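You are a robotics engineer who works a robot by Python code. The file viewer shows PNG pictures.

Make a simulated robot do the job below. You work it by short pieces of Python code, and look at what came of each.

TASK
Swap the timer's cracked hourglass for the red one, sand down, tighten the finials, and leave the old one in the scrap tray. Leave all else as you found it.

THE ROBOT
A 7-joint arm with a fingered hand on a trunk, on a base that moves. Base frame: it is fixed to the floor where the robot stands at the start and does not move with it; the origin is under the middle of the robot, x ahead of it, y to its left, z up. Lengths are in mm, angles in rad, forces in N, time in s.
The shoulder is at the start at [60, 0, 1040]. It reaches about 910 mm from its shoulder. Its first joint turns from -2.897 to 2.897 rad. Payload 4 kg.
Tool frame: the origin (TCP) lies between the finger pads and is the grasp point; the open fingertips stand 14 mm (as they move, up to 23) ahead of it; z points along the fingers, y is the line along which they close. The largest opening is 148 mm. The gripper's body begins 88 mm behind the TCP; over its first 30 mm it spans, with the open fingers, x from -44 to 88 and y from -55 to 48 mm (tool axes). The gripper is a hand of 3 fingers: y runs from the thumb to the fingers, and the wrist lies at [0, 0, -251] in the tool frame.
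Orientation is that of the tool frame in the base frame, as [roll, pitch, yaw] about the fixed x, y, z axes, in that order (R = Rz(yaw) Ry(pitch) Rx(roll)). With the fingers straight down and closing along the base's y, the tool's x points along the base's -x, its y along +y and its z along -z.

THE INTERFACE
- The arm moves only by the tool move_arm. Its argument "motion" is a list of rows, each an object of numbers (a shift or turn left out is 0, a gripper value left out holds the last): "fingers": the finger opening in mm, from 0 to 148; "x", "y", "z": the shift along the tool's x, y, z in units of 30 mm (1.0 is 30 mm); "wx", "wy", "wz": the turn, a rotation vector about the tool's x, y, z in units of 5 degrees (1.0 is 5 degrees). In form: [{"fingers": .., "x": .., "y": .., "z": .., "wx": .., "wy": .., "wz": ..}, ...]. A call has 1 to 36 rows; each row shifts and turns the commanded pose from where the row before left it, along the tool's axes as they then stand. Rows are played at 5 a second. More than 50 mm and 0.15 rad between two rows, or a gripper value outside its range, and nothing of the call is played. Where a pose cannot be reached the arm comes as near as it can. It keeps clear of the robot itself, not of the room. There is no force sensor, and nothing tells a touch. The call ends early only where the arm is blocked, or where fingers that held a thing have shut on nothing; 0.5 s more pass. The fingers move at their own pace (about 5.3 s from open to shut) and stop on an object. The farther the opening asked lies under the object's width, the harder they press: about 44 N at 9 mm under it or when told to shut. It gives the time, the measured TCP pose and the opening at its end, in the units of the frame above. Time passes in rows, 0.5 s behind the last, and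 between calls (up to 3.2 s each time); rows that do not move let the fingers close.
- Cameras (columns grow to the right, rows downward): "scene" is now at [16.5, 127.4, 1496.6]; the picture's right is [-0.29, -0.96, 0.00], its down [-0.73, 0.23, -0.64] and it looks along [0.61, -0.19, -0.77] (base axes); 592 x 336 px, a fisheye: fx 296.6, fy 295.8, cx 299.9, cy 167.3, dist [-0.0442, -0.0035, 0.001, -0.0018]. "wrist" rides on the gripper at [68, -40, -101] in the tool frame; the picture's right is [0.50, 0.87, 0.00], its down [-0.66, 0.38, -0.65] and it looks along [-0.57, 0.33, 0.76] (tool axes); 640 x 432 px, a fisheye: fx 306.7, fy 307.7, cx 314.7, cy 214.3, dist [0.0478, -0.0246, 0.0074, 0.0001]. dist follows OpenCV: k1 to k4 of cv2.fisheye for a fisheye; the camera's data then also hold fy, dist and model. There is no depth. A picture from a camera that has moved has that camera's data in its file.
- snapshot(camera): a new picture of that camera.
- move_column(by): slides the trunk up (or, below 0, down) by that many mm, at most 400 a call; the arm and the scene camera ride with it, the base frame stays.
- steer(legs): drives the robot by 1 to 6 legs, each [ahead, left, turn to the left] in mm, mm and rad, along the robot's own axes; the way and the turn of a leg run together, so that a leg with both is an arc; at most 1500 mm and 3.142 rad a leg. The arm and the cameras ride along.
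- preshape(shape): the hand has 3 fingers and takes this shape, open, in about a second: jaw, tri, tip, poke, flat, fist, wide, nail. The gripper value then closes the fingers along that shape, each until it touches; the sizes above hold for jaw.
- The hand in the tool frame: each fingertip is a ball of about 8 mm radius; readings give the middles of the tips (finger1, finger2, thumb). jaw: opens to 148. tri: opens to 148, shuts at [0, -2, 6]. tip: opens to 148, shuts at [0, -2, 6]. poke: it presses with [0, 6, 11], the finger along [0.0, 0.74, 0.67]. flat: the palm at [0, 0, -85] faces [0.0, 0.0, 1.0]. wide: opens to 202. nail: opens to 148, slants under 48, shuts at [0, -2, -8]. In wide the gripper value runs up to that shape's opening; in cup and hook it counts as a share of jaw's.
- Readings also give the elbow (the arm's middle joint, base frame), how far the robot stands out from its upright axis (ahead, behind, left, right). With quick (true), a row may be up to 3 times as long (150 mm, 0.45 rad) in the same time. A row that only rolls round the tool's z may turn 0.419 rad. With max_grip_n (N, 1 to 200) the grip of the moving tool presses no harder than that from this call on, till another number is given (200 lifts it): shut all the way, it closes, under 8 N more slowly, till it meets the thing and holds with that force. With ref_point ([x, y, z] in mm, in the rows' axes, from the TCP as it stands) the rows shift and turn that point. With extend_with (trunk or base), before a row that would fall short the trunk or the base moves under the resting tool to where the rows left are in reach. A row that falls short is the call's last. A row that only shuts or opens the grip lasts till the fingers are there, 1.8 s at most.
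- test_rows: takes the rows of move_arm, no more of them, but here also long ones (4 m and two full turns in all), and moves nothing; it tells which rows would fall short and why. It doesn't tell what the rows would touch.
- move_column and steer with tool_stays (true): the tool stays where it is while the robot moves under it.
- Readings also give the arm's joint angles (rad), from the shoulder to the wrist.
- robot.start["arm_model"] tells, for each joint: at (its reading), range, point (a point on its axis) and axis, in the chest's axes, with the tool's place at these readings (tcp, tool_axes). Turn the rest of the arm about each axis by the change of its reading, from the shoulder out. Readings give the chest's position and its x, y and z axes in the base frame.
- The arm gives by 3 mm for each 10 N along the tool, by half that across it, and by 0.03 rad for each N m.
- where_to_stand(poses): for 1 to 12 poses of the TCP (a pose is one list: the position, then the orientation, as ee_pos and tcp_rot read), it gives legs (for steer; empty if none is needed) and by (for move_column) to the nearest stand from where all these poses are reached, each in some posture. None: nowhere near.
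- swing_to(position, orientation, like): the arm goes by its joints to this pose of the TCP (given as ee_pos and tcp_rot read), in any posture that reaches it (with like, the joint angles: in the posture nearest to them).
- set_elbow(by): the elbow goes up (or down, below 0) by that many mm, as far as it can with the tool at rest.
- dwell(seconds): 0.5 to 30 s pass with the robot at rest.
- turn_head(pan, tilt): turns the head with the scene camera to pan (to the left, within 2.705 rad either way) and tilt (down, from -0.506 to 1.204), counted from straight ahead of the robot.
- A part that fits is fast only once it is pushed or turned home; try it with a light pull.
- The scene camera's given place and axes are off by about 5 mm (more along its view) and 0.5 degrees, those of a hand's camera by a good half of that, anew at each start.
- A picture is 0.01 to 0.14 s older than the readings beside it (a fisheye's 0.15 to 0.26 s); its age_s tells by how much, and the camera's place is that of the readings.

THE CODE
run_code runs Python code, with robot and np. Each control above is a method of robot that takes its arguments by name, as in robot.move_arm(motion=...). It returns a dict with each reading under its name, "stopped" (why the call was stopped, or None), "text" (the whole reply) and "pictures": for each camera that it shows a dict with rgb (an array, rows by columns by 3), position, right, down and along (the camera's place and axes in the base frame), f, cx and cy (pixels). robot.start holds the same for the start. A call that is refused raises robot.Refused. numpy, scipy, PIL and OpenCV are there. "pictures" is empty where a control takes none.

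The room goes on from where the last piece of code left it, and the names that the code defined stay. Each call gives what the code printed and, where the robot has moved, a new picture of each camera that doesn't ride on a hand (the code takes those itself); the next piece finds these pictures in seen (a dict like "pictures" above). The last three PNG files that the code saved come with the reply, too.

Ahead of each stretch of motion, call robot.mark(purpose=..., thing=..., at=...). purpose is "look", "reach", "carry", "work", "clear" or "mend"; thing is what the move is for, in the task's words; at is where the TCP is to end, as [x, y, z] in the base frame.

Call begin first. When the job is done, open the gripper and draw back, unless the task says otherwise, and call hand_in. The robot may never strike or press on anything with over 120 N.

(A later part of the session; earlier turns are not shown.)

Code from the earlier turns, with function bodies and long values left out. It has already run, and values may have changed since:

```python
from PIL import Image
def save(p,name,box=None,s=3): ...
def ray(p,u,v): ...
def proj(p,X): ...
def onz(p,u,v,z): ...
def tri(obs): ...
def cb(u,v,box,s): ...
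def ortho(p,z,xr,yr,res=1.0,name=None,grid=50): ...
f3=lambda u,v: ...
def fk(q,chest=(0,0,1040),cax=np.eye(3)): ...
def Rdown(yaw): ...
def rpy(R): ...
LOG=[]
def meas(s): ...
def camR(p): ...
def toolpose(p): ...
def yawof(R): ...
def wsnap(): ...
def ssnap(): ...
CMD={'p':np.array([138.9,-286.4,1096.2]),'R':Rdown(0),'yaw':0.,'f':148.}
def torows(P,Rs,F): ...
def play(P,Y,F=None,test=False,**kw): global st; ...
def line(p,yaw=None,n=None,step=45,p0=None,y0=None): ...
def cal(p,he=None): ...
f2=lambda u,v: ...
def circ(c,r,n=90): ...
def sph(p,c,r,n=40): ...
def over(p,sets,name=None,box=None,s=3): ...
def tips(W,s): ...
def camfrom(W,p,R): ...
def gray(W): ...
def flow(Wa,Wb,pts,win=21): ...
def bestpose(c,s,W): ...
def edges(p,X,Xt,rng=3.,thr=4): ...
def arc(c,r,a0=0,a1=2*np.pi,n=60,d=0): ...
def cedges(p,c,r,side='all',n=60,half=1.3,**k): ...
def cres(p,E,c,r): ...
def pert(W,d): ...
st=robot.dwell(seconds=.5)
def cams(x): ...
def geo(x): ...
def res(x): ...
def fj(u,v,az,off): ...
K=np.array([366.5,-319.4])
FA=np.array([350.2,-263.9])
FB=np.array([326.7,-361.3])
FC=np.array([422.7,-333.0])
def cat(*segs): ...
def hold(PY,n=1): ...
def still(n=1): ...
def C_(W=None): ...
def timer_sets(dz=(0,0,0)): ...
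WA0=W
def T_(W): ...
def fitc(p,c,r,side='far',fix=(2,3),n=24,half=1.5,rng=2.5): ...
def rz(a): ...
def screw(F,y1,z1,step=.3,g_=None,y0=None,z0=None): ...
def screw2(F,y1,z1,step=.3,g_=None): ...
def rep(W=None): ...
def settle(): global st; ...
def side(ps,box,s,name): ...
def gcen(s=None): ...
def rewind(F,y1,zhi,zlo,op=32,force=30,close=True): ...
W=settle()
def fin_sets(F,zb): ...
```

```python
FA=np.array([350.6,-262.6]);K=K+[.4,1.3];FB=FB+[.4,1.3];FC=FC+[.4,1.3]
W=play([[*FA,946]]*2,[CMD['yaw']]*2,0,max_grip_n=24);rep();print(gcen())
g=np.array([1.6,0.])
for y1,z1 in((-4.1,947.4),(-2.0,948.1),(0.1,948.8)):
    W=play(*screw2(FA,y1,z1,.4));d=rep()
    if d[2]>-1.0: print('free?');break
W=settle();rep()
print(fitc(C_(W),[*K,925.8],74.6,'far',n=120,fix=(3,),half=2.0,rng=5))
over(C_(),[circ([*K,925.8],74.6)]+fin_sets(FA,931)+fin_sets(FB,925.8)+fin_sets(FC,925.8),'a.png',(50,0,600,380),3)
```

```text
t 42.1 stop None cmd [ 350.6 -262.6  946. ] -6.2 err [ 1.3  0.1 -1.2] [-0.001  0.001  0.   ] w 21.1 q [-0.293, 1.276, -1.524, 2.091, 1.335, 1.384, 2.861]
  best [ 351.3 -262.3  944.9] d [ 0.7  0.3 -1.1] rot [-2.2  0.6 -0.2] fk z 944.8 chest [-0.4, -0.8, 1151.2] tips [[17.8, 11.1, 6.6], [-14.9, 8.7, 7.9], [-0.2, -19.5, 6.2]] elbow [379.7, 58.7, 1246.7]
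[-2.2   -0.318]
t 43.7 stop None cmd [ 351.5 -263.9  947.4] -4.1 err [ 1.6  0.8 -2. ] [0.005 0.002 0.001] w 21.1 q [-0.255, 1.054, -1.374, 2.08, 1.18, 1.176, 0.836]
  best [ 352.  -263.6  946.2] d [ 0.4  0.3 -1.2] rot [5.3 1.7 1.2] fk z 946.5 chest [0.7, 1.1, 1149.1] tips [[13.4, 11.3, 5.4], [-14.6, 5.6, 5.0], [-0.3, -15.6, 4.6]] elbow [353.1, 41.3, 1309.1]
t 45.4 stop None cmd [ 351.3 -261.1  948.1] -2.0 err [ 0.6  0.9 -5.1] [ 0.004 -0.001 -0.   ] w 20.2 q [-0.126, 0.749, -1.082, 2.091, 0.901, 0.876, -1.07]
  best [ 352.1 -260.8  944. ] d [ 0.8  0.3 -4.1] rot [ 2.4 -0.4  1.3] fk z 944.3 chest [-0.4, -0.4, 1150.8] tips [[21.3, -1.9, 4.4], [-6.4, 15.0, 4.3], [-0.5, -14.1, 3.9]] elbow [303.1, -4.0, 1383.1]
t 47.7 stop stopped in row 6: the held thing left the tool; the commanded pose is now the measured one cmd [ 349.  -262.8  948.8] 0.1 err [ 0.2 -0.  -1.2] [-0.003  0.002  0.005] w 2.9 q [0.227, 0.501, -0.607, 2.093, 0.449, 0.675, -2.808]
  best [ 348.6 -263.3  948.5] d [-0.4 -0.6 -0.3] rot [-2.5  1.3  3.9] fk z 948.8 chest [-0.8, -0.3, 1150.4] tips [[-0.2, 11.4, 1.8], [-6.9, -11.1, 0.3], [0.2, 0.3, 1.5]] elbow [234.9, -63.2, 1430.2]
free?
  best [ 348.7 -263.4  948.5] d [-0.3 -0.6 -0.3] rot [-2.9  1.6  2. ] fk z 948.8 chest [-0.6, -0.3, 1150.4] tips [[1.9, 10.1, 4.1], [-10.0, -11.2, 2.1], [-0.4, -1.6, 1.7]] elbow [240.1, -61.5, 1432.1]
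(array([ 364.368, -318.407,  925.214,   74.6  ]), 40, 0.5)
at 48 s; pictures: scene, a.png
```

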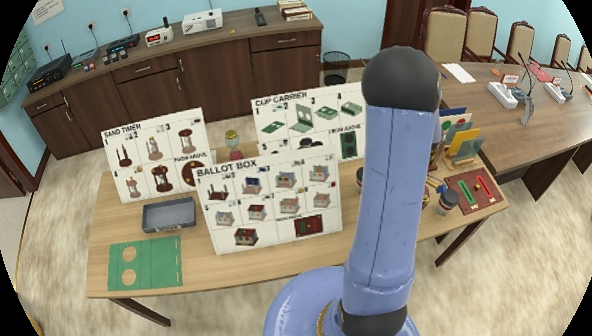

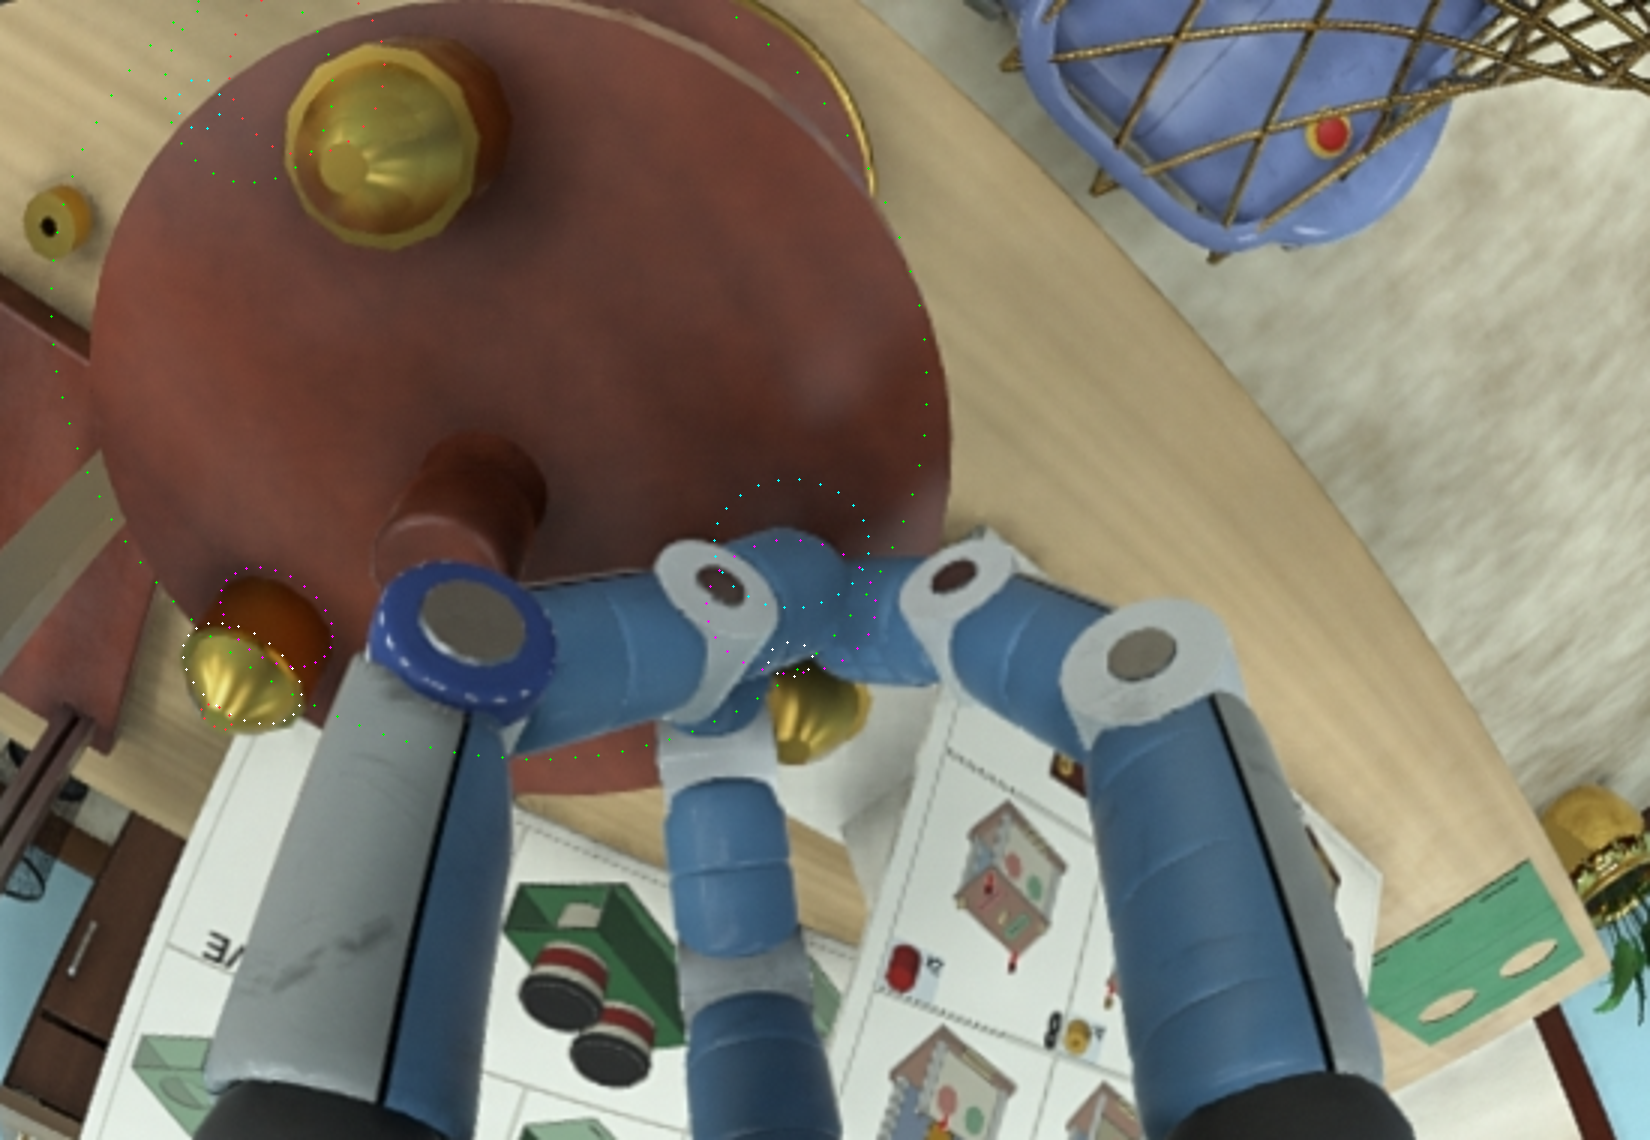

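```python
ims=[np.array(Image.fromarray(l[2]['rgb']).crop((150,60,470,330)).resize((800,675),Image.BICUBIC)) for l in LOG[-5:-1]]
Image.fromarray(np.vstack([np.hstack(ims[:2]),np.hstack(ims[2:])])).save('a.png')
for l in LOG[-5:]: print(gcen(l[1]))
print(LOG[-2][1]['text'])
Cw=C_();bx=(50,0)
b=onz(Cw,*cb(384,146,bx,3),941.3);c=onz(Cw,*cb(245,678,bx,3),941.3);print('B',b,'C',c,np.linalg.norm(b-c))
a=b[:2]+rz(np.pi/3)@(c-b)[:2];k=(a+b[:2]+c[:2])/3;print(a,k)
print(fitc(Cw,[*k,925.8],74.6,'far',n=120,fix=(3,),half=2.0,rng=5))
print([onz(Cw,*cb(792,750,bx,3),z) for z in (952,956,960)])
save(ssnap(),'b.png',(350,130,470,250),8)
```

```text
[-2.2   -0.318]
[-0.98   0.687]
[-4.742  2.111]
[20.242  5.121]
[19.912  8.312]
clock: 47.7
ee_pos: [347.4, -263.1, 948.9]
tcp_rot: [-3.141, -0.001, -3.038]
width: 2.9
shape: jaw
fingertips: [[-0.2, 11.4, 1.8], [-6.9, -11.1, 0.3], [0.2, 0.3, 1.5]]
joint angles: [0.227, 0.501, -0.607, 2.093, 0.449, 0.675, -2.808]
elbow: [234.9, -63.2, 1430.2]
joints allow a turn about the tool's z of: [6.283, -1.571]
trunk travel left (down, up): [-585.0, 5.0]
robot x, y, heading: [0.8, 0.7, 0.002]
stands out: [401.0, 285.0, 318.0, 331.0]
chest position: [-0.8, -0.3, 1150.4]
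chest axes: [[1.0, 0.0001, 0.0001], [-0.0001, 1.0, 0.0], [-0.0001, 0.0, 1.0]]
head pan, tilt: [-0.298, 0.873]
stopped in row 6: the held thing left the tool; the commanded pose is now the measured one
B [ 325.409 -340.009  941.3  ] C [ 423.886 -330.875  941.3  ] 98.8991489139748
[ 366.738 -250.159] [ 372.011 -307.014]
(array([ 373.613, -307.512,  925.823,   74.6  ]), 70, 0.21)
[array([ 369.647, -248.589,  952.   ]), array([ 366.152, -251.095,  956.   ]), array([ 362.658, -253.601,  960.   ])]
at 48 s; pictures: a.png, b.png
```

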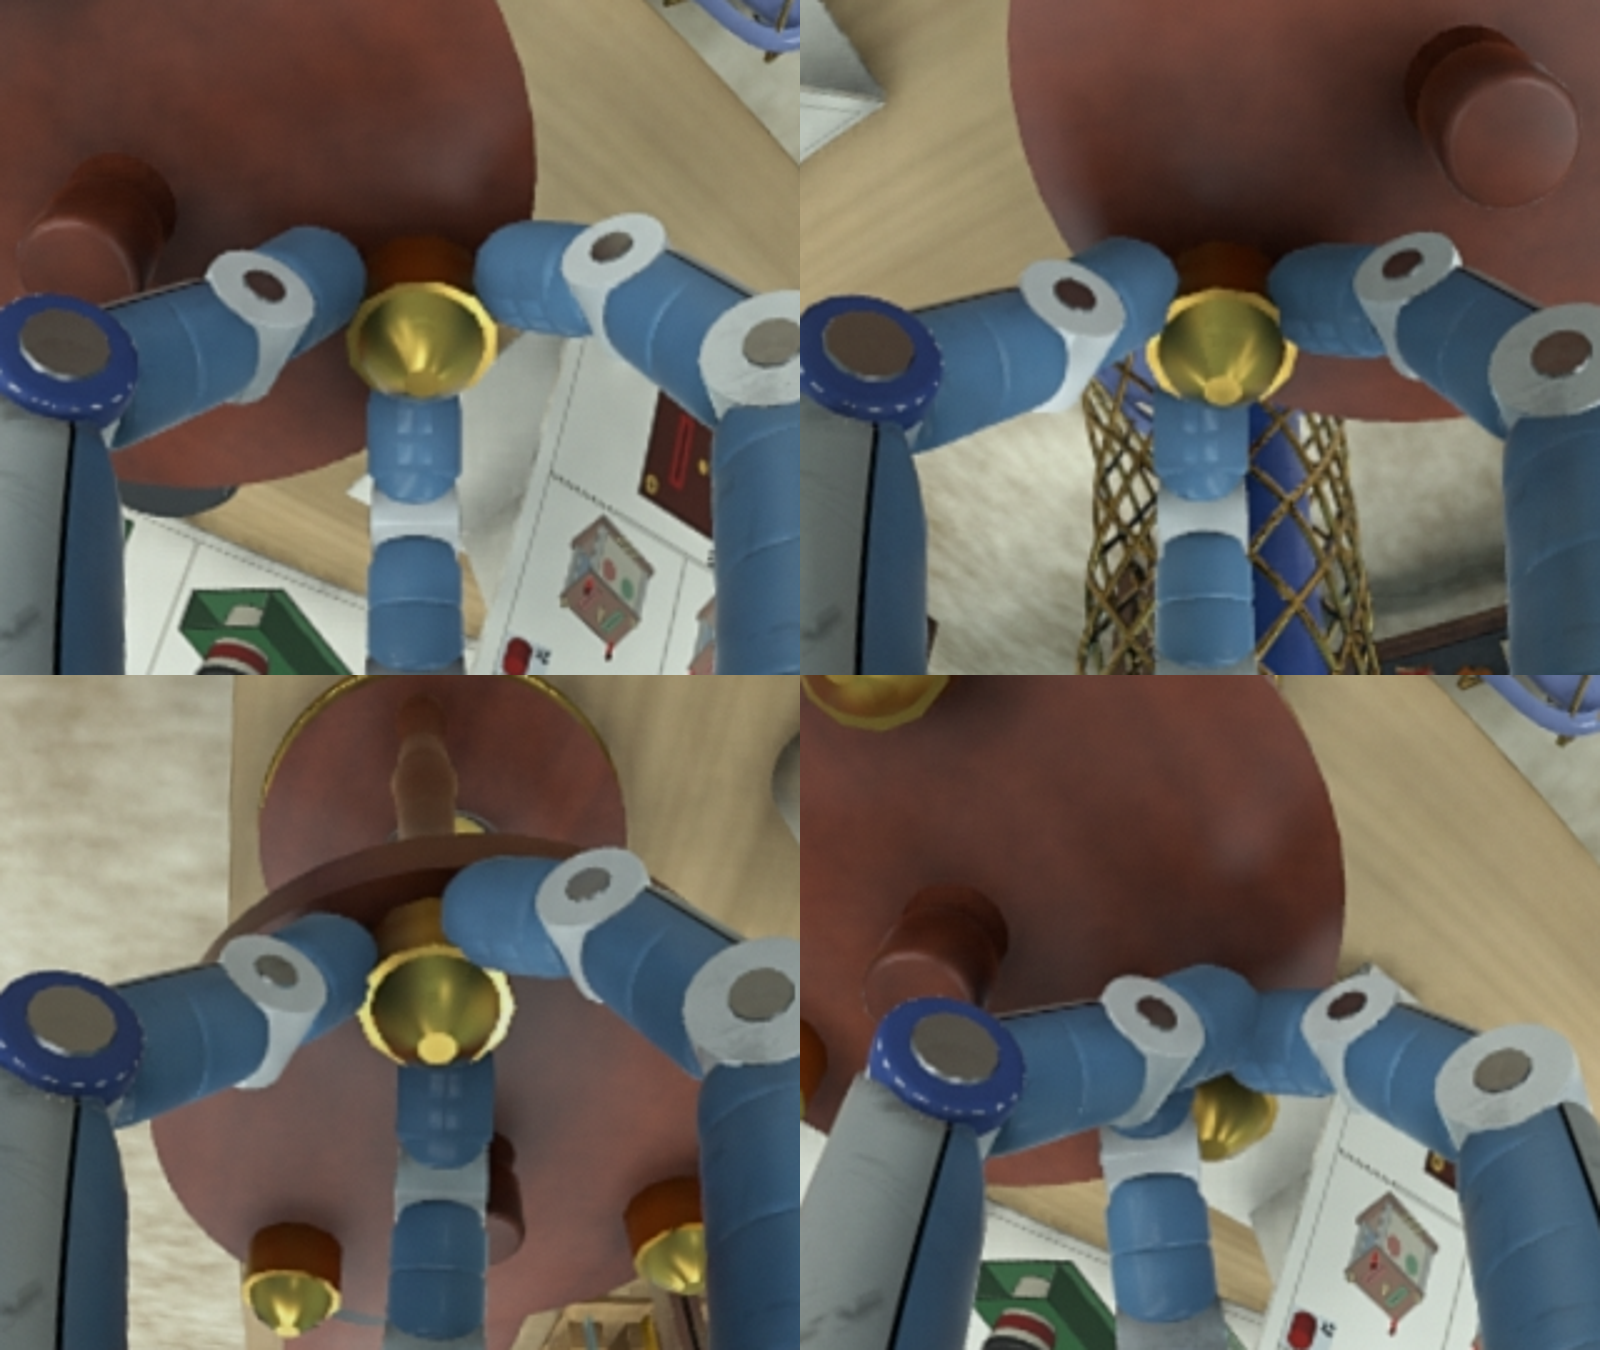

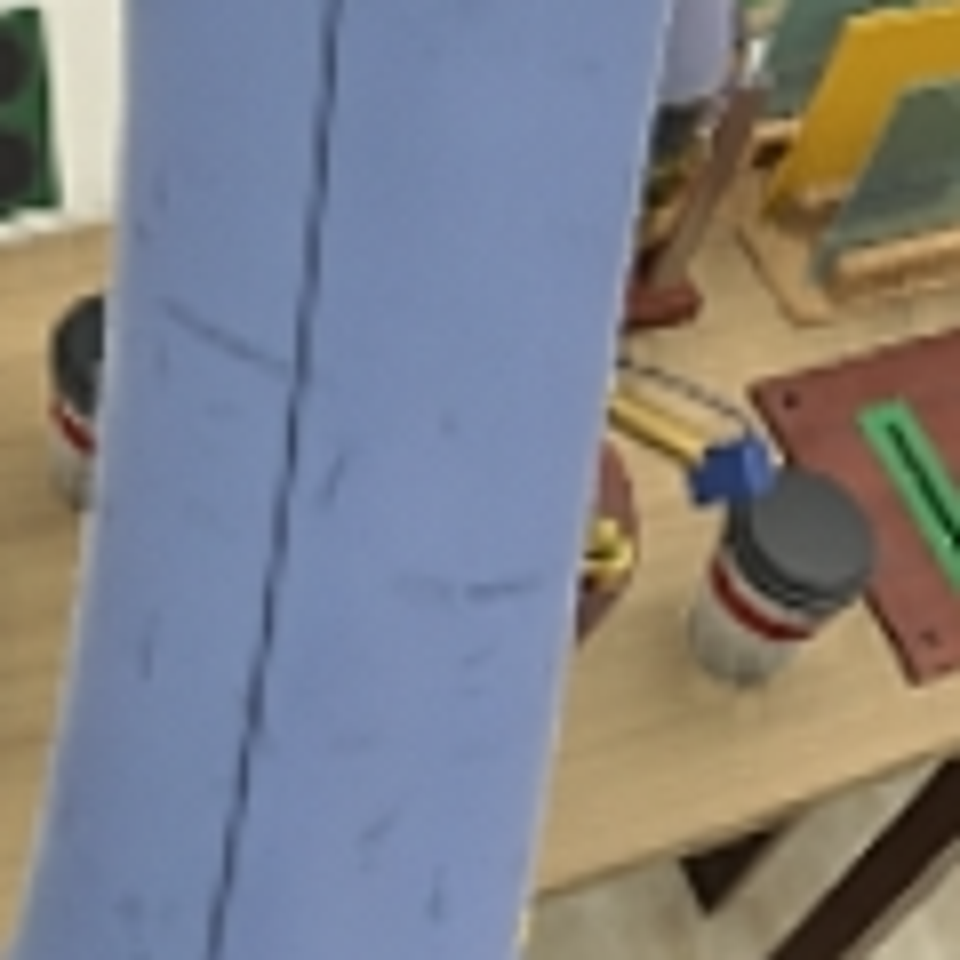

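```python
p,R=bestpose(*LOG[-1]);CMD.update(p=p+[0,0,.2],R=R,yaw=yawof(R))
K=np.array([373.4,-307.4]);TH=np.arctan2(*(a-k)[::-1]);print(np.degrees(TH))
def setT(K_,TH_):
    global K,TH,FA,FB,FC
    K=np.array(K_,float);TH=TH_
    FA,FB,FC=[K+57.7*np.array([np.cos(TH+i*2*np.pi/3),np.sin(TH+i*2*np.pi/3)]) for i in range(3)]
setT(K,TH);print(FA,FB,FC)
robot.mark(purpose='mend',thing='first finial (grip anew after slip)',at=[*FA,946])
p=CMD['p'];y=CMD['yaw']
P=[p+[0,-4,5],p+[0,-6,15],p+[2,-4,27],np.r_[(p[:2]+FA)/2,980],np.r_[FA,978]];Y=[y,y,y,y-.14,y-.28]
a_=screw(FA,-3.2,974,.41,np.zeros(2),y0=Y[-1],z0=978)
play(P+a_[0],Y+a_[1],[None,None,34,34,34]+[34]*len(a_[0]),max_grip_n=10)
W=settle();rep()
print(fitc(C_(W),[*K,925.8],74.6,'far',n=120,fix=(3,),half=2.0,rng=5))
def all_sets(zs=(925.8,)*3): return [circ([*K,925.8],74.6)]+sum([fin_sets(F,z) for F,z in zip((FA,FB,FC),zs) if z],[])
def fin_sets(F,zb): return [circ([*F,zb],12.3,24),circ([*F,zb+15],12.3,24),circ([*F,zb+25.5],3,8)]
over(C_(),all_sets((930,925.8,925.8)),'a.png',(150,0,600,330),3.5)
save(ssnap(),'b.png',(350,130,470,250),8)
```

```text
95.29884765296794
[ 368.071 -249.947] [ 326.308 -340.741] [ 425.82  -331.512]
t 51.3 stop None cmd [ 368.1 -249.9  974. ] -3.2 err [ 1.3  1.4 -0.6] [ 0.003  0.001 -0.003] w 35.5 q [-0.274, 0.827, -1.271, 2.051, 0.949, 1.044, 0.147]
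  best [ 368.7 -250.   974. ] d [ 0.6 -0.  -0. ] rot [1.8 3.3 0.9] fk z 974.5 chest [0.5, -0.3, 1149.1] tips [[22.0, 13.0, 6.5], [-22.1, 12.8, 6.1], [0.1, -25.0, 4.8]] elbow [317.1, 36.2, 1369.1]
(array([ 372.927, -307.923,  925.459,   74.6  ]), 82, 0.14)
at 52 s; pictures: scene, a.png, b.png
```

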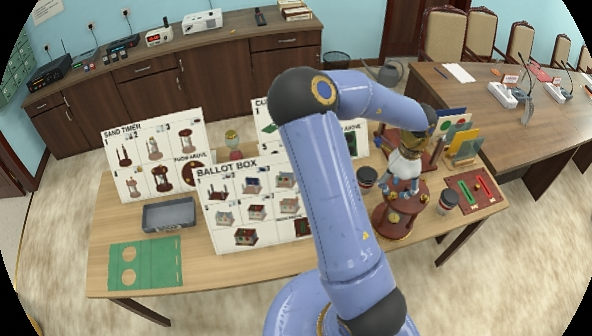

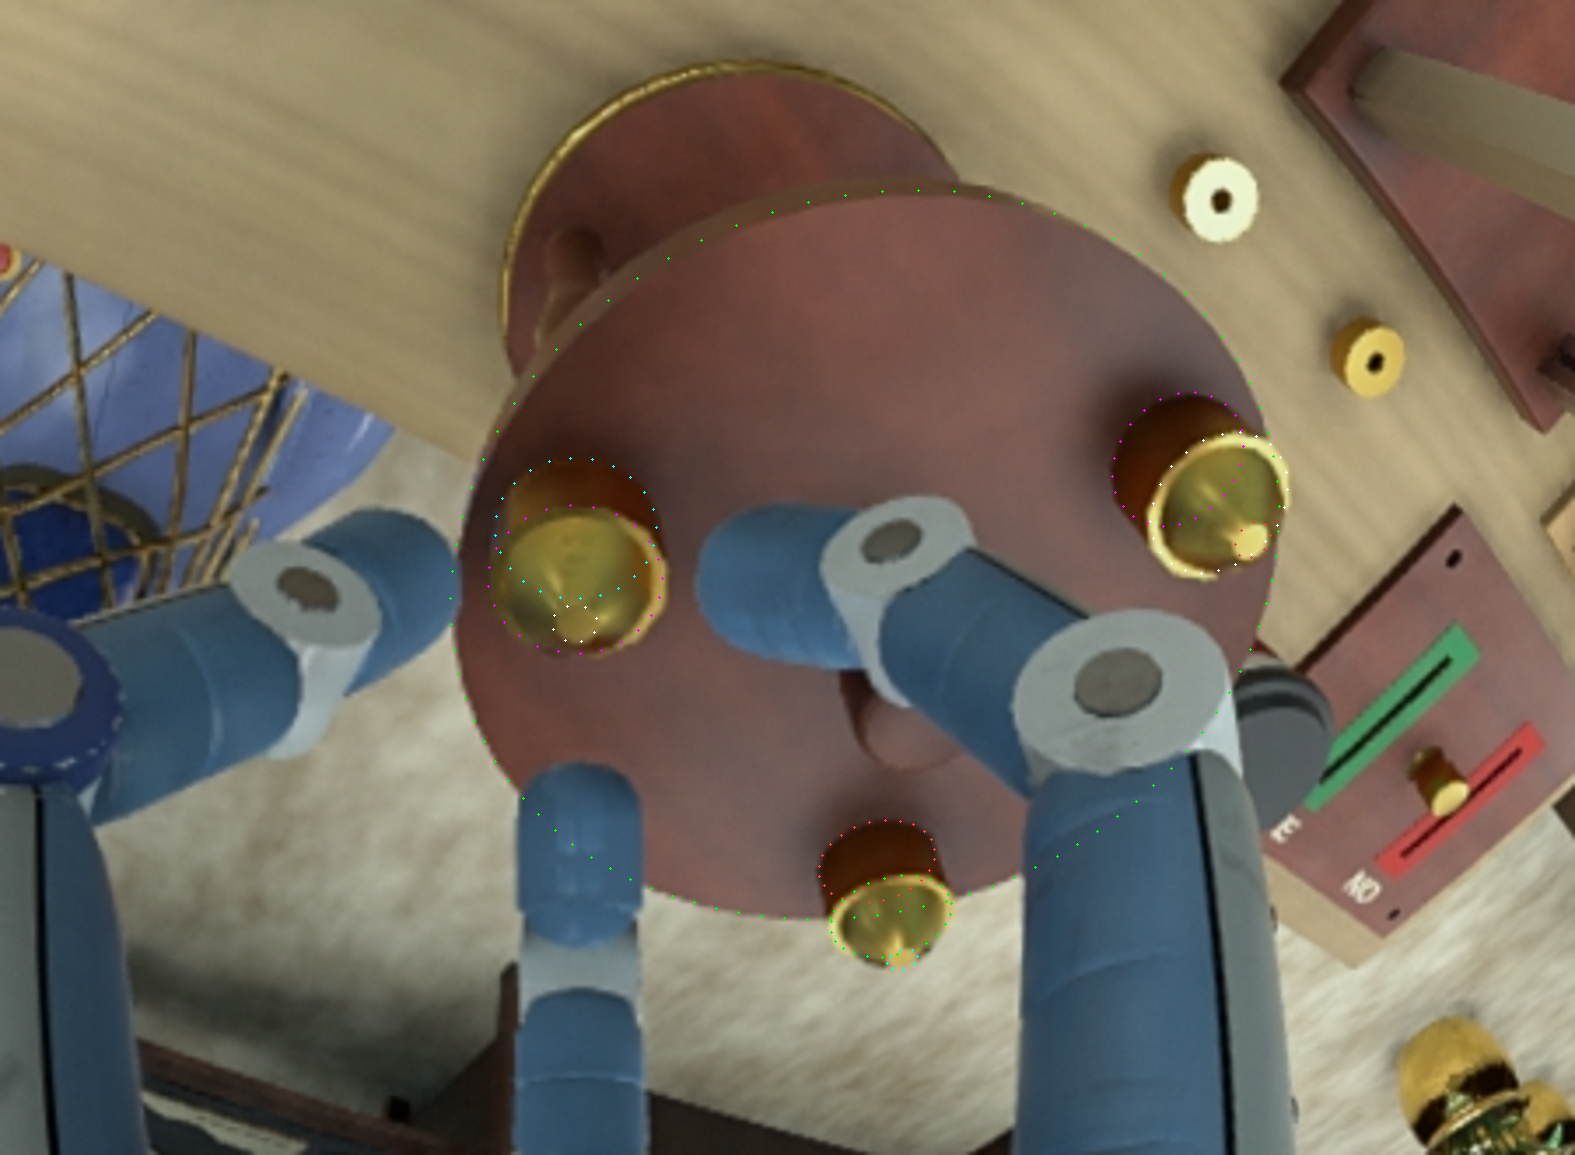

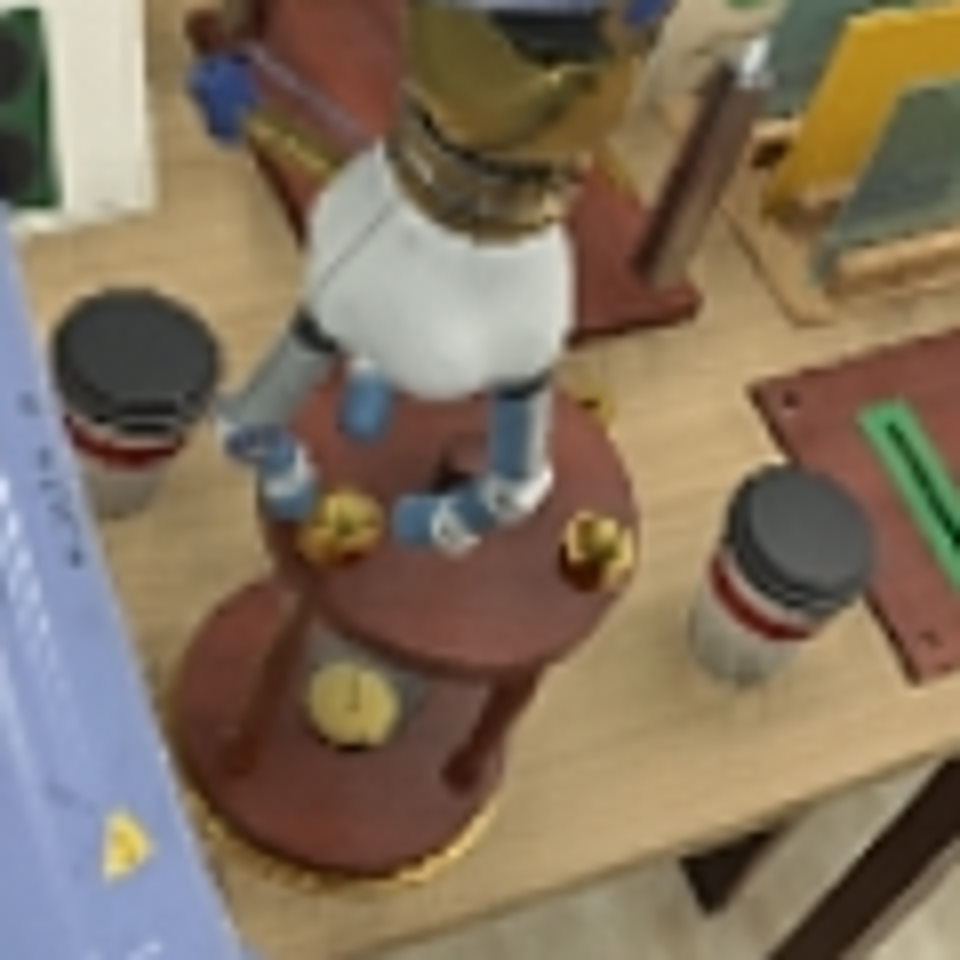

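```python
setT([373.0,-307.8],TH)
y=CMD['yaw'];q=FA+[-.3,0]
play([[*q,955],[*q,946],[*q,944.5],[*q,944.5],[*q,944.5]],[y]*5,[34,34,34,0,0],max_grip_n=9)
W=settle();rep();print(gcen(),st['width'])
print(fitc(T_(W),[0,0,0.5],12.3,'all',n=40))
over(C_(),all_sets((930,925.8,925.8)),'a.png',(150,0,600,330),3.5)
```

```text
t 54.0 stop None cmd [ 367.4 -250.3  944.5] -3.2 err [ 0.6 -0.7 -0.5] [0.002 0.003 0.003] w 20.4 q [-0.236, 0.874, -1.21, 2.068, 1.023, 0.997, 0.093]
  best [ 367.8 -251.   945.1] d [ 0.5 -0.7  0.6] rot [1.6 2.6 2.7] fk z 945.6 chest [0.6, -0.4, 1148.6] tips [[15.4, 8.9, 6.5], [-14.5, 9.2, 6.4], [0.2, -19.2, 6.0]] elbow [327.3, 28.5, 1355.6]
[-0.348 -1.119] 20.4
(array([-0.511, -0.563,  0.5  , 12.3  ]), 34, 0.57)
at 55 s; pictures: scene, a.png
```

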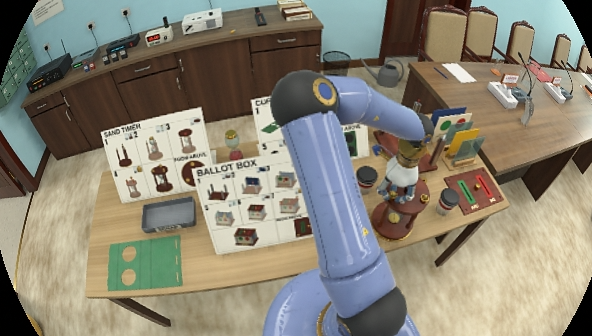

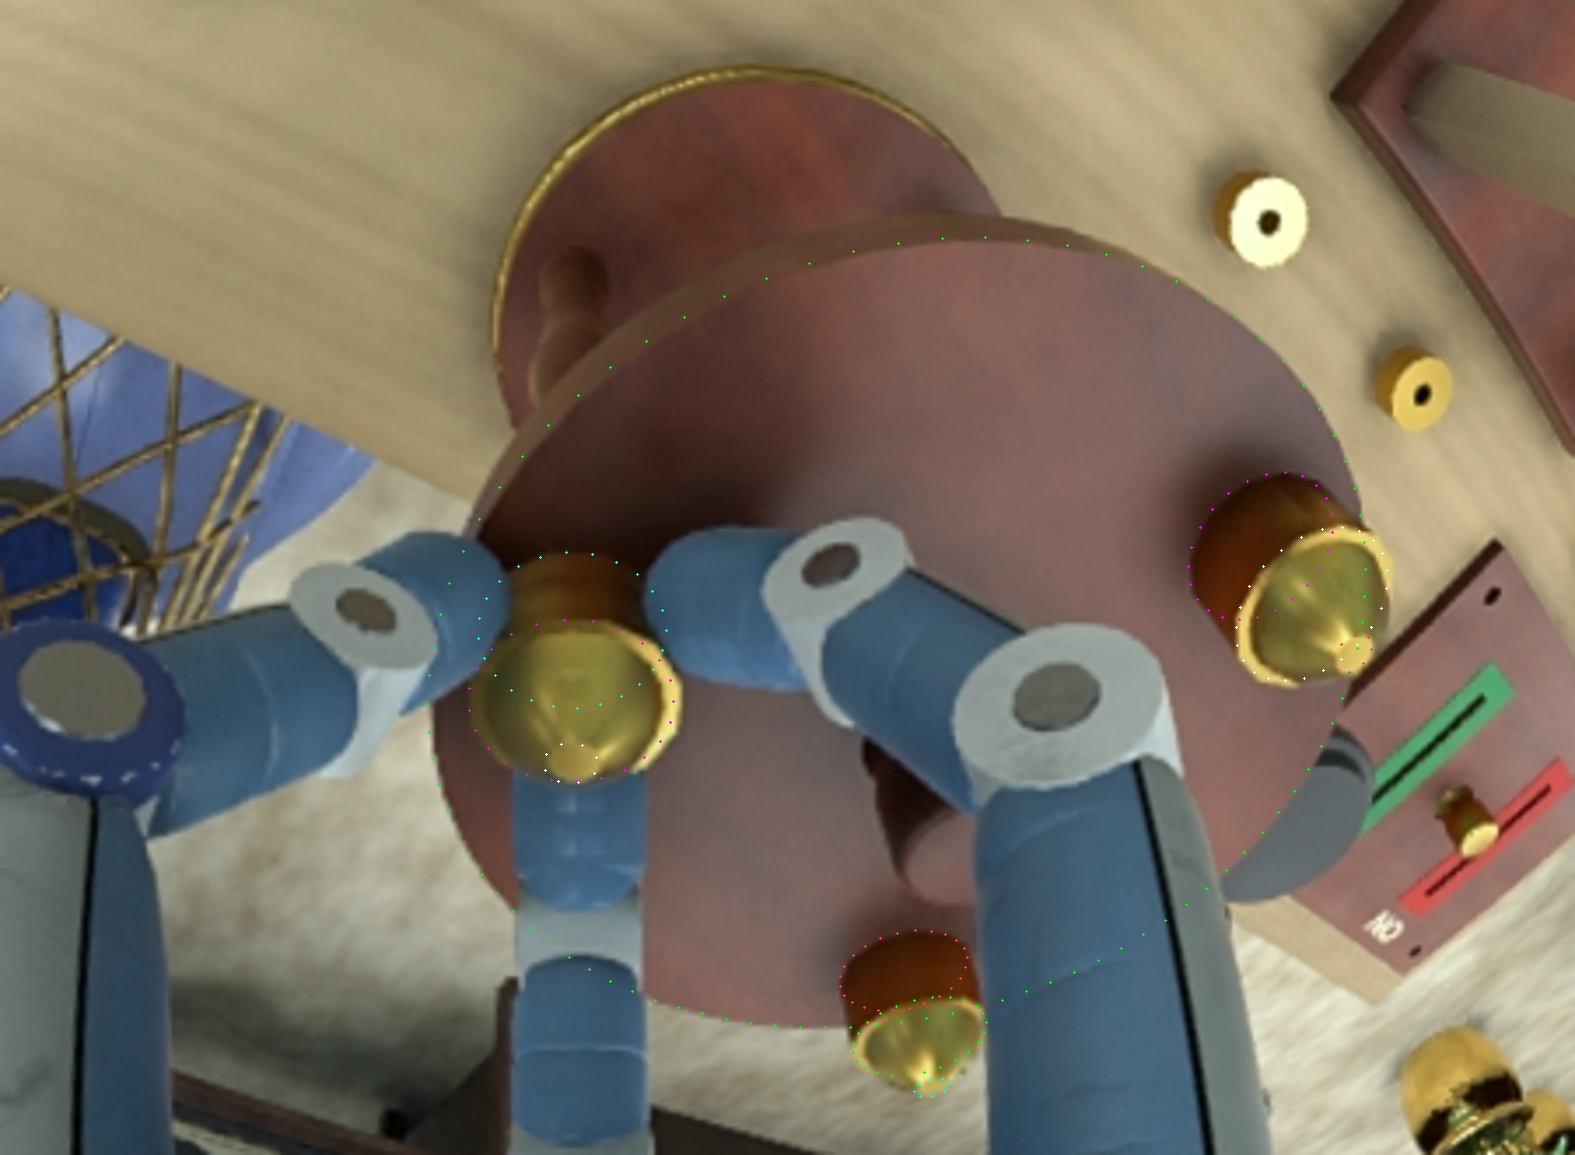

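```python
def plate_rel(W):
    c=LOG[-1][0];k=rz(-c['yaw'])@(K-c['p'][:2])
    return fitc(T_(W),[*k,925.8-c['p'][2]],74.6,'far',n=120,fix=(3,),half=2.0,rng=5)
print(plate_rel(W))
g=np.array([-.4,-.7])
robot.mark(purpose='work',thing='first finial (unscrew)',at=[*FA,948])
play(*screw(CMD['p'][:2]+rz(CMD['yaw'])@g,-2.0,947.5,.3));W=settle();rep();print(gcen(),st['width'])
print(plate_rel(W),fitc(T_(W),[0,0,0.5],12.3,'all',n=40))
over(C_(),all_sets((933,925.8,925.8)),'a.png',(100,0,550,330),3.5)
```

```text
(array([ -8.661,  56.789, -18.79 ,  74.6  ]), 87, 0.17)
t 56.0 stop None cmd [ 368.3 -250.3  947.5] -2.0 err [ 0.5  0.6 -3.5] [-0.001  0.004  0.003] w 20.1 q [-0.113, 0.695, -0.993, 2.07, 0.806, 0.829, -0.941]
  best [ 368.2 -250.1  945.1] d [-0.1  0.2 -2.4] rot [-1.4  4.4 -3.2] fk z 945.5 chest [0.7, -0.4, 1149.4] tips [[15.9, 9.6, 6.2], [-14.5, 9.2, 6.4], [-0.1, -18.4, 6.3]] elbow [294.3, -3.8, 1397.7]
[-0.828 -0.359] 20.1
(array([ 51.045,  29.094, -20.385,  74.6  ]), 65, 0.26) (array([-0.697, -0.754,  0.5  , 12.3  ]), 36, 0.59)
at 56 s; pictures: scene, a.png
```

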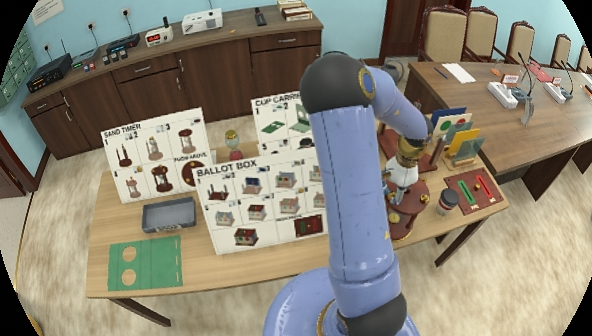

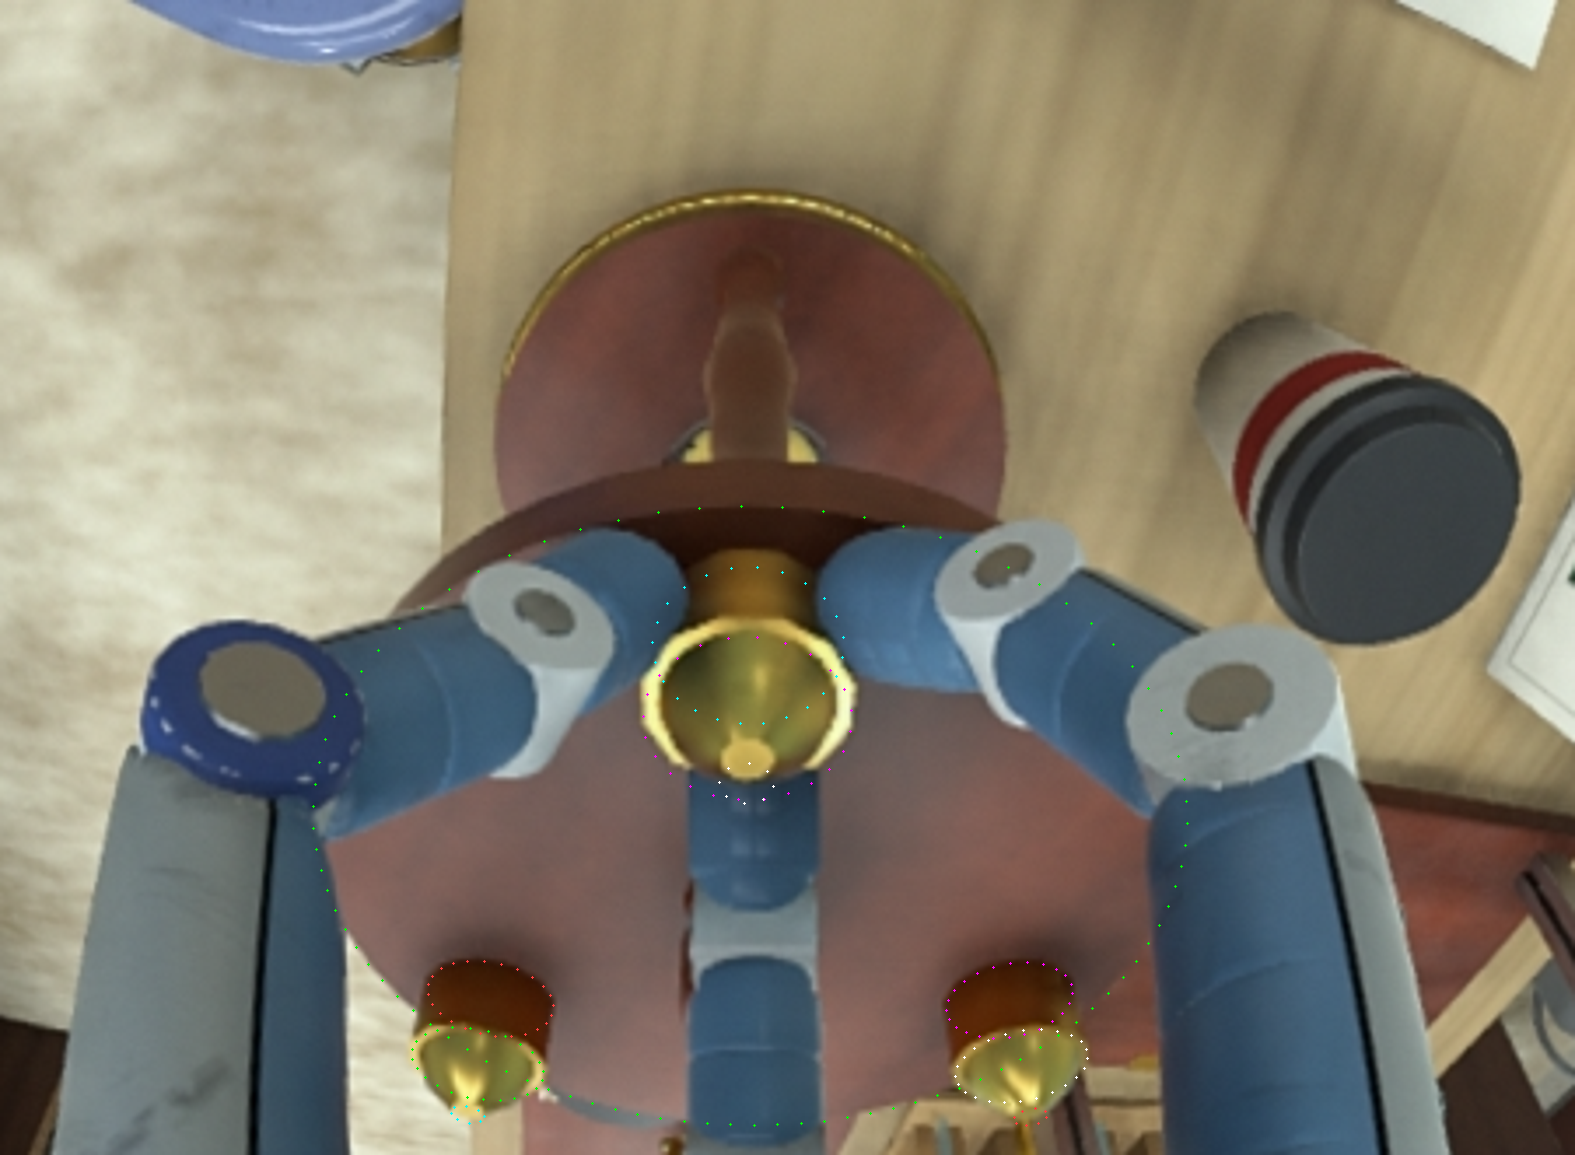

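```python
play(*screw(CMD['p'][:2]+rz(CMD['yaw'])@g,0.2,947.9,.37));W=settle();rep();print(gcen(),st['width'])
print(plate_rel(W),fitc(T_(W),[0,0,0.5],12.3,'all',n=40))
over(C_(),all_sets((931,925.8,925.8)),'a.png',(50,0,500,330),3.5)
```

```text
t 58.1 stop None cmd [ 368.1 -248.9  947.9] 0.2 err [ 0.4  0.  -3. ] [-0.004  0.003  0.004] w 20.1 q [0.269, 0.492, -0.485, 2.072, 0.361, 0.66, -2.768]
  best [ 368.  -249.3  945.8] d [-0.1 -0.3 -2.1] rot [-2.4  3.4 -2.6] fk z 946.3 chest [0.6, -0.5, 1149.4] tips [[16.3, 9.4, 6.8], [-14.5, 9.2, 6.4], [-0.1, -17.9, 6.4]] elbow [235.8, -65.2, 1433.9]
[-0.96   0.039] 20.3
(array([ -5.926, -57.923, -20.42 ,  74.6  ]), 81, 0.16) (array([-1.008, -0.936,  0.5  , 12.3  ]), 39, 0.46)
at 59 s; pictures: scene, a.png
```

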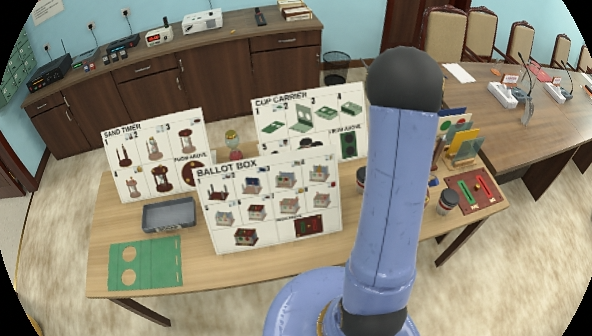

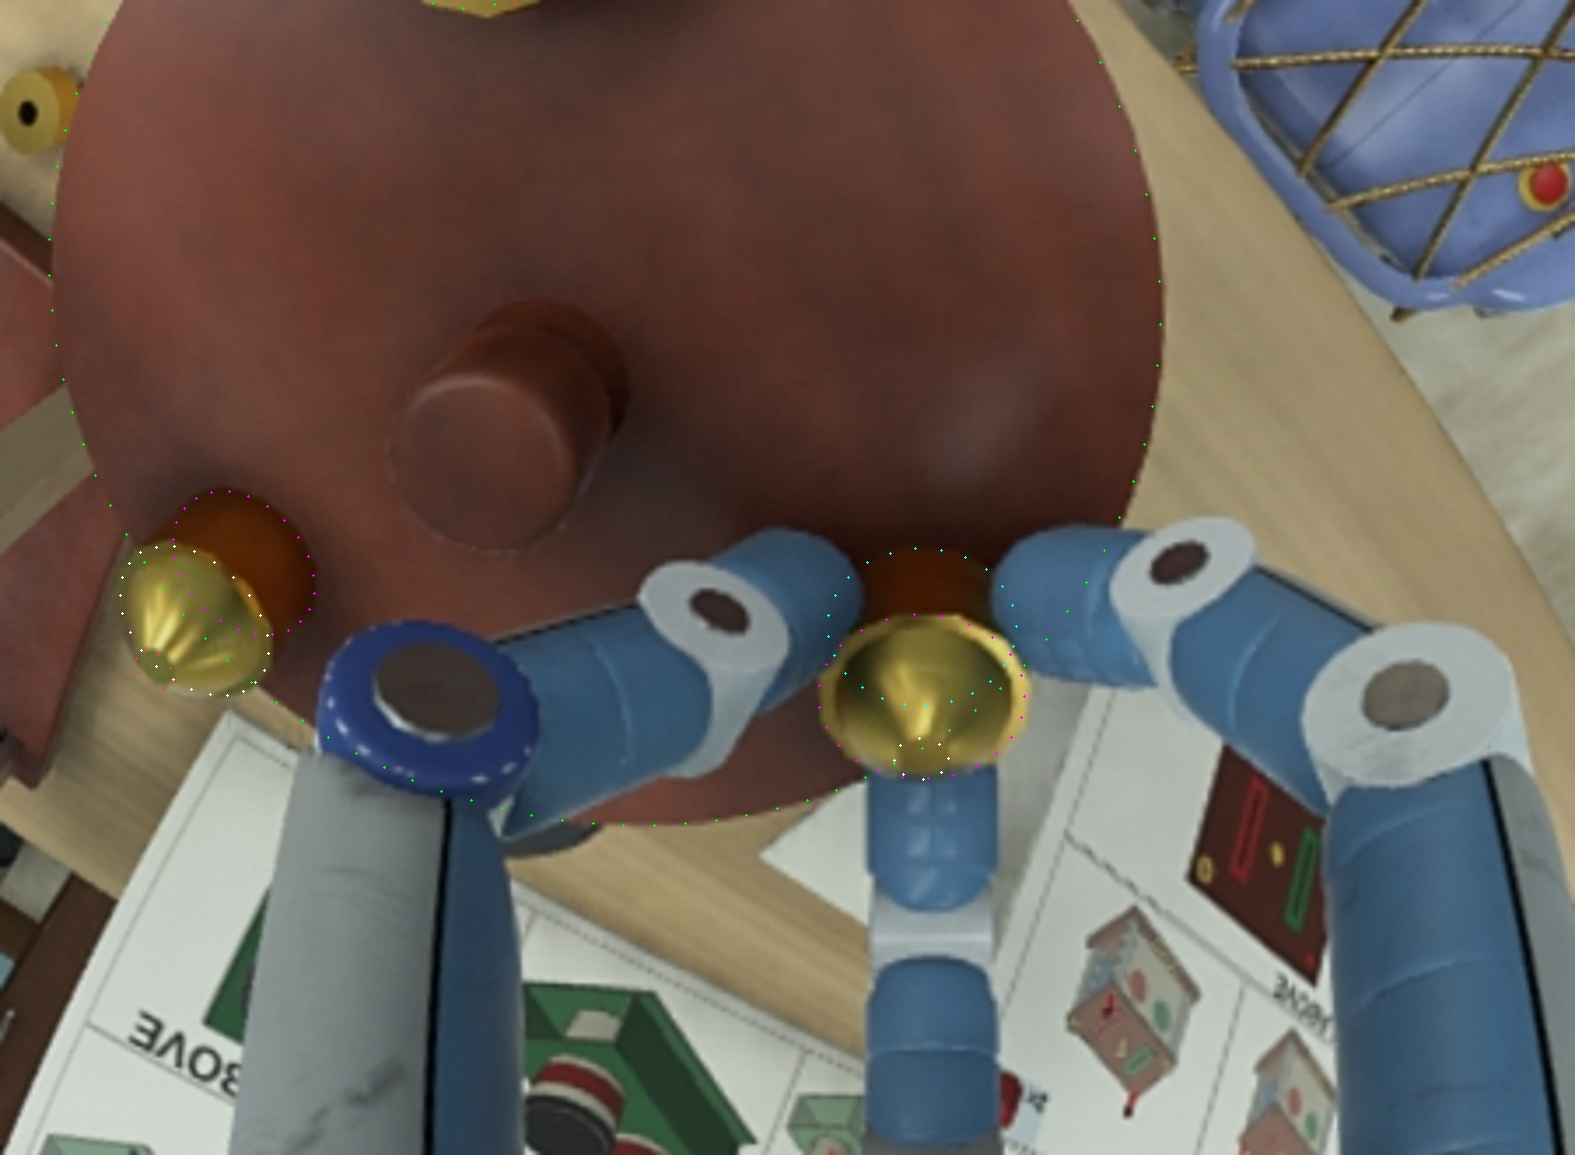

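```python
def gmeas(W):
    v,n,e=fitc(T_(W),[0,0,0.5],12.3,'all',n=40);gt=gcen()
    lat=np.array([-.5,.866]);dep=np.array([.866,.5])
    g_=lat*(v[:2]@lat)+dep*(.45*(gt@dep)+.25*(v[:2]@dep)+.3*-.7)
    print('  g',g_.round(2),'img',v[:2].round(2),'tips',gt.round(2),'w',st['width']);return g_
def twist():
    T=np.array(st['fingertips'])[:,:2];T=T-gcen()*[-1,1];return (np.degrees(np.arctan2(T[:,1],T[:,0]))-[30,150,-90]).round()
def regrip(F,y1,zhi,zlo,force=9,op=33):
    y0=CMD['yaw'];sg=np.sign(y1-y0)
    P=[CMD['p'],np.r_[F,zhi]];Y=[y0,y0+sg*.14]
    a=screw(F,y1-sg*.14,zhi,.41,np.zeros(2),y0=Y[-1],z0=zhi)
    P+=a[0]+[np.r_[F,zlo]]*3;Y+=a[1]+[y1]*3
    play(P,Y,[op]*(len(P)-2)+[0,0],max_grip_n=force)
    W=settle();rep();return gmeas(W)
def unscrew(g_,zg,y1=0.2,parts=3,pull=2.3,step=.4):
    y0=CMD['yaw'];F=CMD['p'][:2]+rz(y0)@g_
    for y in np.linspace(y0,y1,parts+1)[1:]:
        play(*screw(F,y,zg+pull+1.5*(y-y0)/6.283,step,g_));d=rep();tw=twist();print('  twist',tw,'turned',round(y-y0,2))
        if abs(tw).max()>16 or st['stopped']: print('GRIP!');return 'grip'
        if d[2]>-.7: print('free?');return 'free'
g=regrip(FA,-6.15,950,945.8)
r=unscrew(g,945.8)
W=settle();rep();print(plate_rel(W))
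over(C_(),all_sets((932.5,925.8,925.8)),'a.png',(50,0,580,330),3)
```

```text
t 64.8 stop None cmd [ 367.7 -250.3  945.8] -6.15 err [-0.4  1.3 -1.2] [-0.003  0.     0.004] w 19.9 q [-0.333, 1.243, -1.501, 2.077, 1.314, 1.353, 2.873]
  best [ 367.1 -250.1  945.2] d [-0.6  0.3 -0.6] rot [-2.4 -1.1  2.2] fk z 945.4 chest [-0.2, 0.5, 1149.8] tips [[14.9, 8.1, 5.9], [-17.5, 9.7, 6.5], [-0.4, -17.0, 5.6]] elbow [373.2, 68.7, 1254.9]
  g [0.62 0.6 ] img [0.45 0.5 ] tips [1.69 1.  ] w 19.6
t 67.0 stop None cmd [ 369.1 -249.8  948.6] -4.033 err [ 2.5 -1.  -2.6] [-0.002  0.001  0.003] w 18.3 q [-0.295, 1.009, -1.333, 2.068, 1.141, 1.126, 0.855]
  best [ 369.7 -250.1  946.1] d [ 0.7 -0.3 -2.5] rot [-1.1  2.9  2.6] fk z 946.3 chest [0.2, 0.0, 1149.8] tips [[15.1, 7.7, 7.4], [-15.5, 9.4, 5.1], [0.3, -17.2, 5.8]] elbow [346.2, 50.7, 1319.3]
  twist [-5. -2.  3.] turned 2.12
t 68.6 stop None cmd [ 367.9 -248.9  949.1] -1.917 err [ 1.2  1.3 -1.8] [ 0.001  0.003 -0.001] w 18.0 q [-0.131, 0.698, -1.014, 2.072, 0.815, 0.843, -1.028]
  best [ 368.4 -248.3  948. ] d [ 0.5  0.6 -1.1] rot [ 0.4  3.7 -0.5] fk z 948.2 chest [-0.2, 0.3, 1149.8] tips [[15.1, 7.7, 7.4], [-15.9, 10.1, 7.6], [0.3, -17.2, 5.8]] elbow [292.7, -1.0, 1392.5]
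  twist [-6. -3.  4.] turned 4.23
t 70.3 stop None cmd [ 367.7 -250.4  949.6] 0.2 err [ 1.   0.2 -0.9] [-0.003  0.002 -0.001] w 18.7 q [0.236, 0.492, -0.531, 2.068, 0.386, 0.677, -2.791]
  best [ 368.2 -250.7  950. ] d [ 0.5 -0.3  0.4] rot [-2.8  2.1 -0.2] fk z 950.8 chest [-0.2, 0.2, 1149.5] tips [[15.1, 7.7, 7.4], [-15.9, 10.1, 7.6], [0.2, -16.9, 5.0]] elbow [235.0, -63.5, 1429.5]
  twist [-6. -2.  4.] turned 6.35
free?
  best [ 367.8 -250.7  950.9] d [ 0.1 -0.3  1.3] rot [-1.6  1.8  0.4] fk z 951.5 chest [-0.3, 0.3, 1149.5] tips [[14.9, 9.2, 7.2], [-16.4, 9.9, 7.4], [0.2, -16.9, 5.0]] elbow [237.3, -62.4, 1431.6]
(array([ -5.467, -56.428, -25.002,  74.6  ]), 78, 0.18)
at 71 s; pictures: scene, a.png
```

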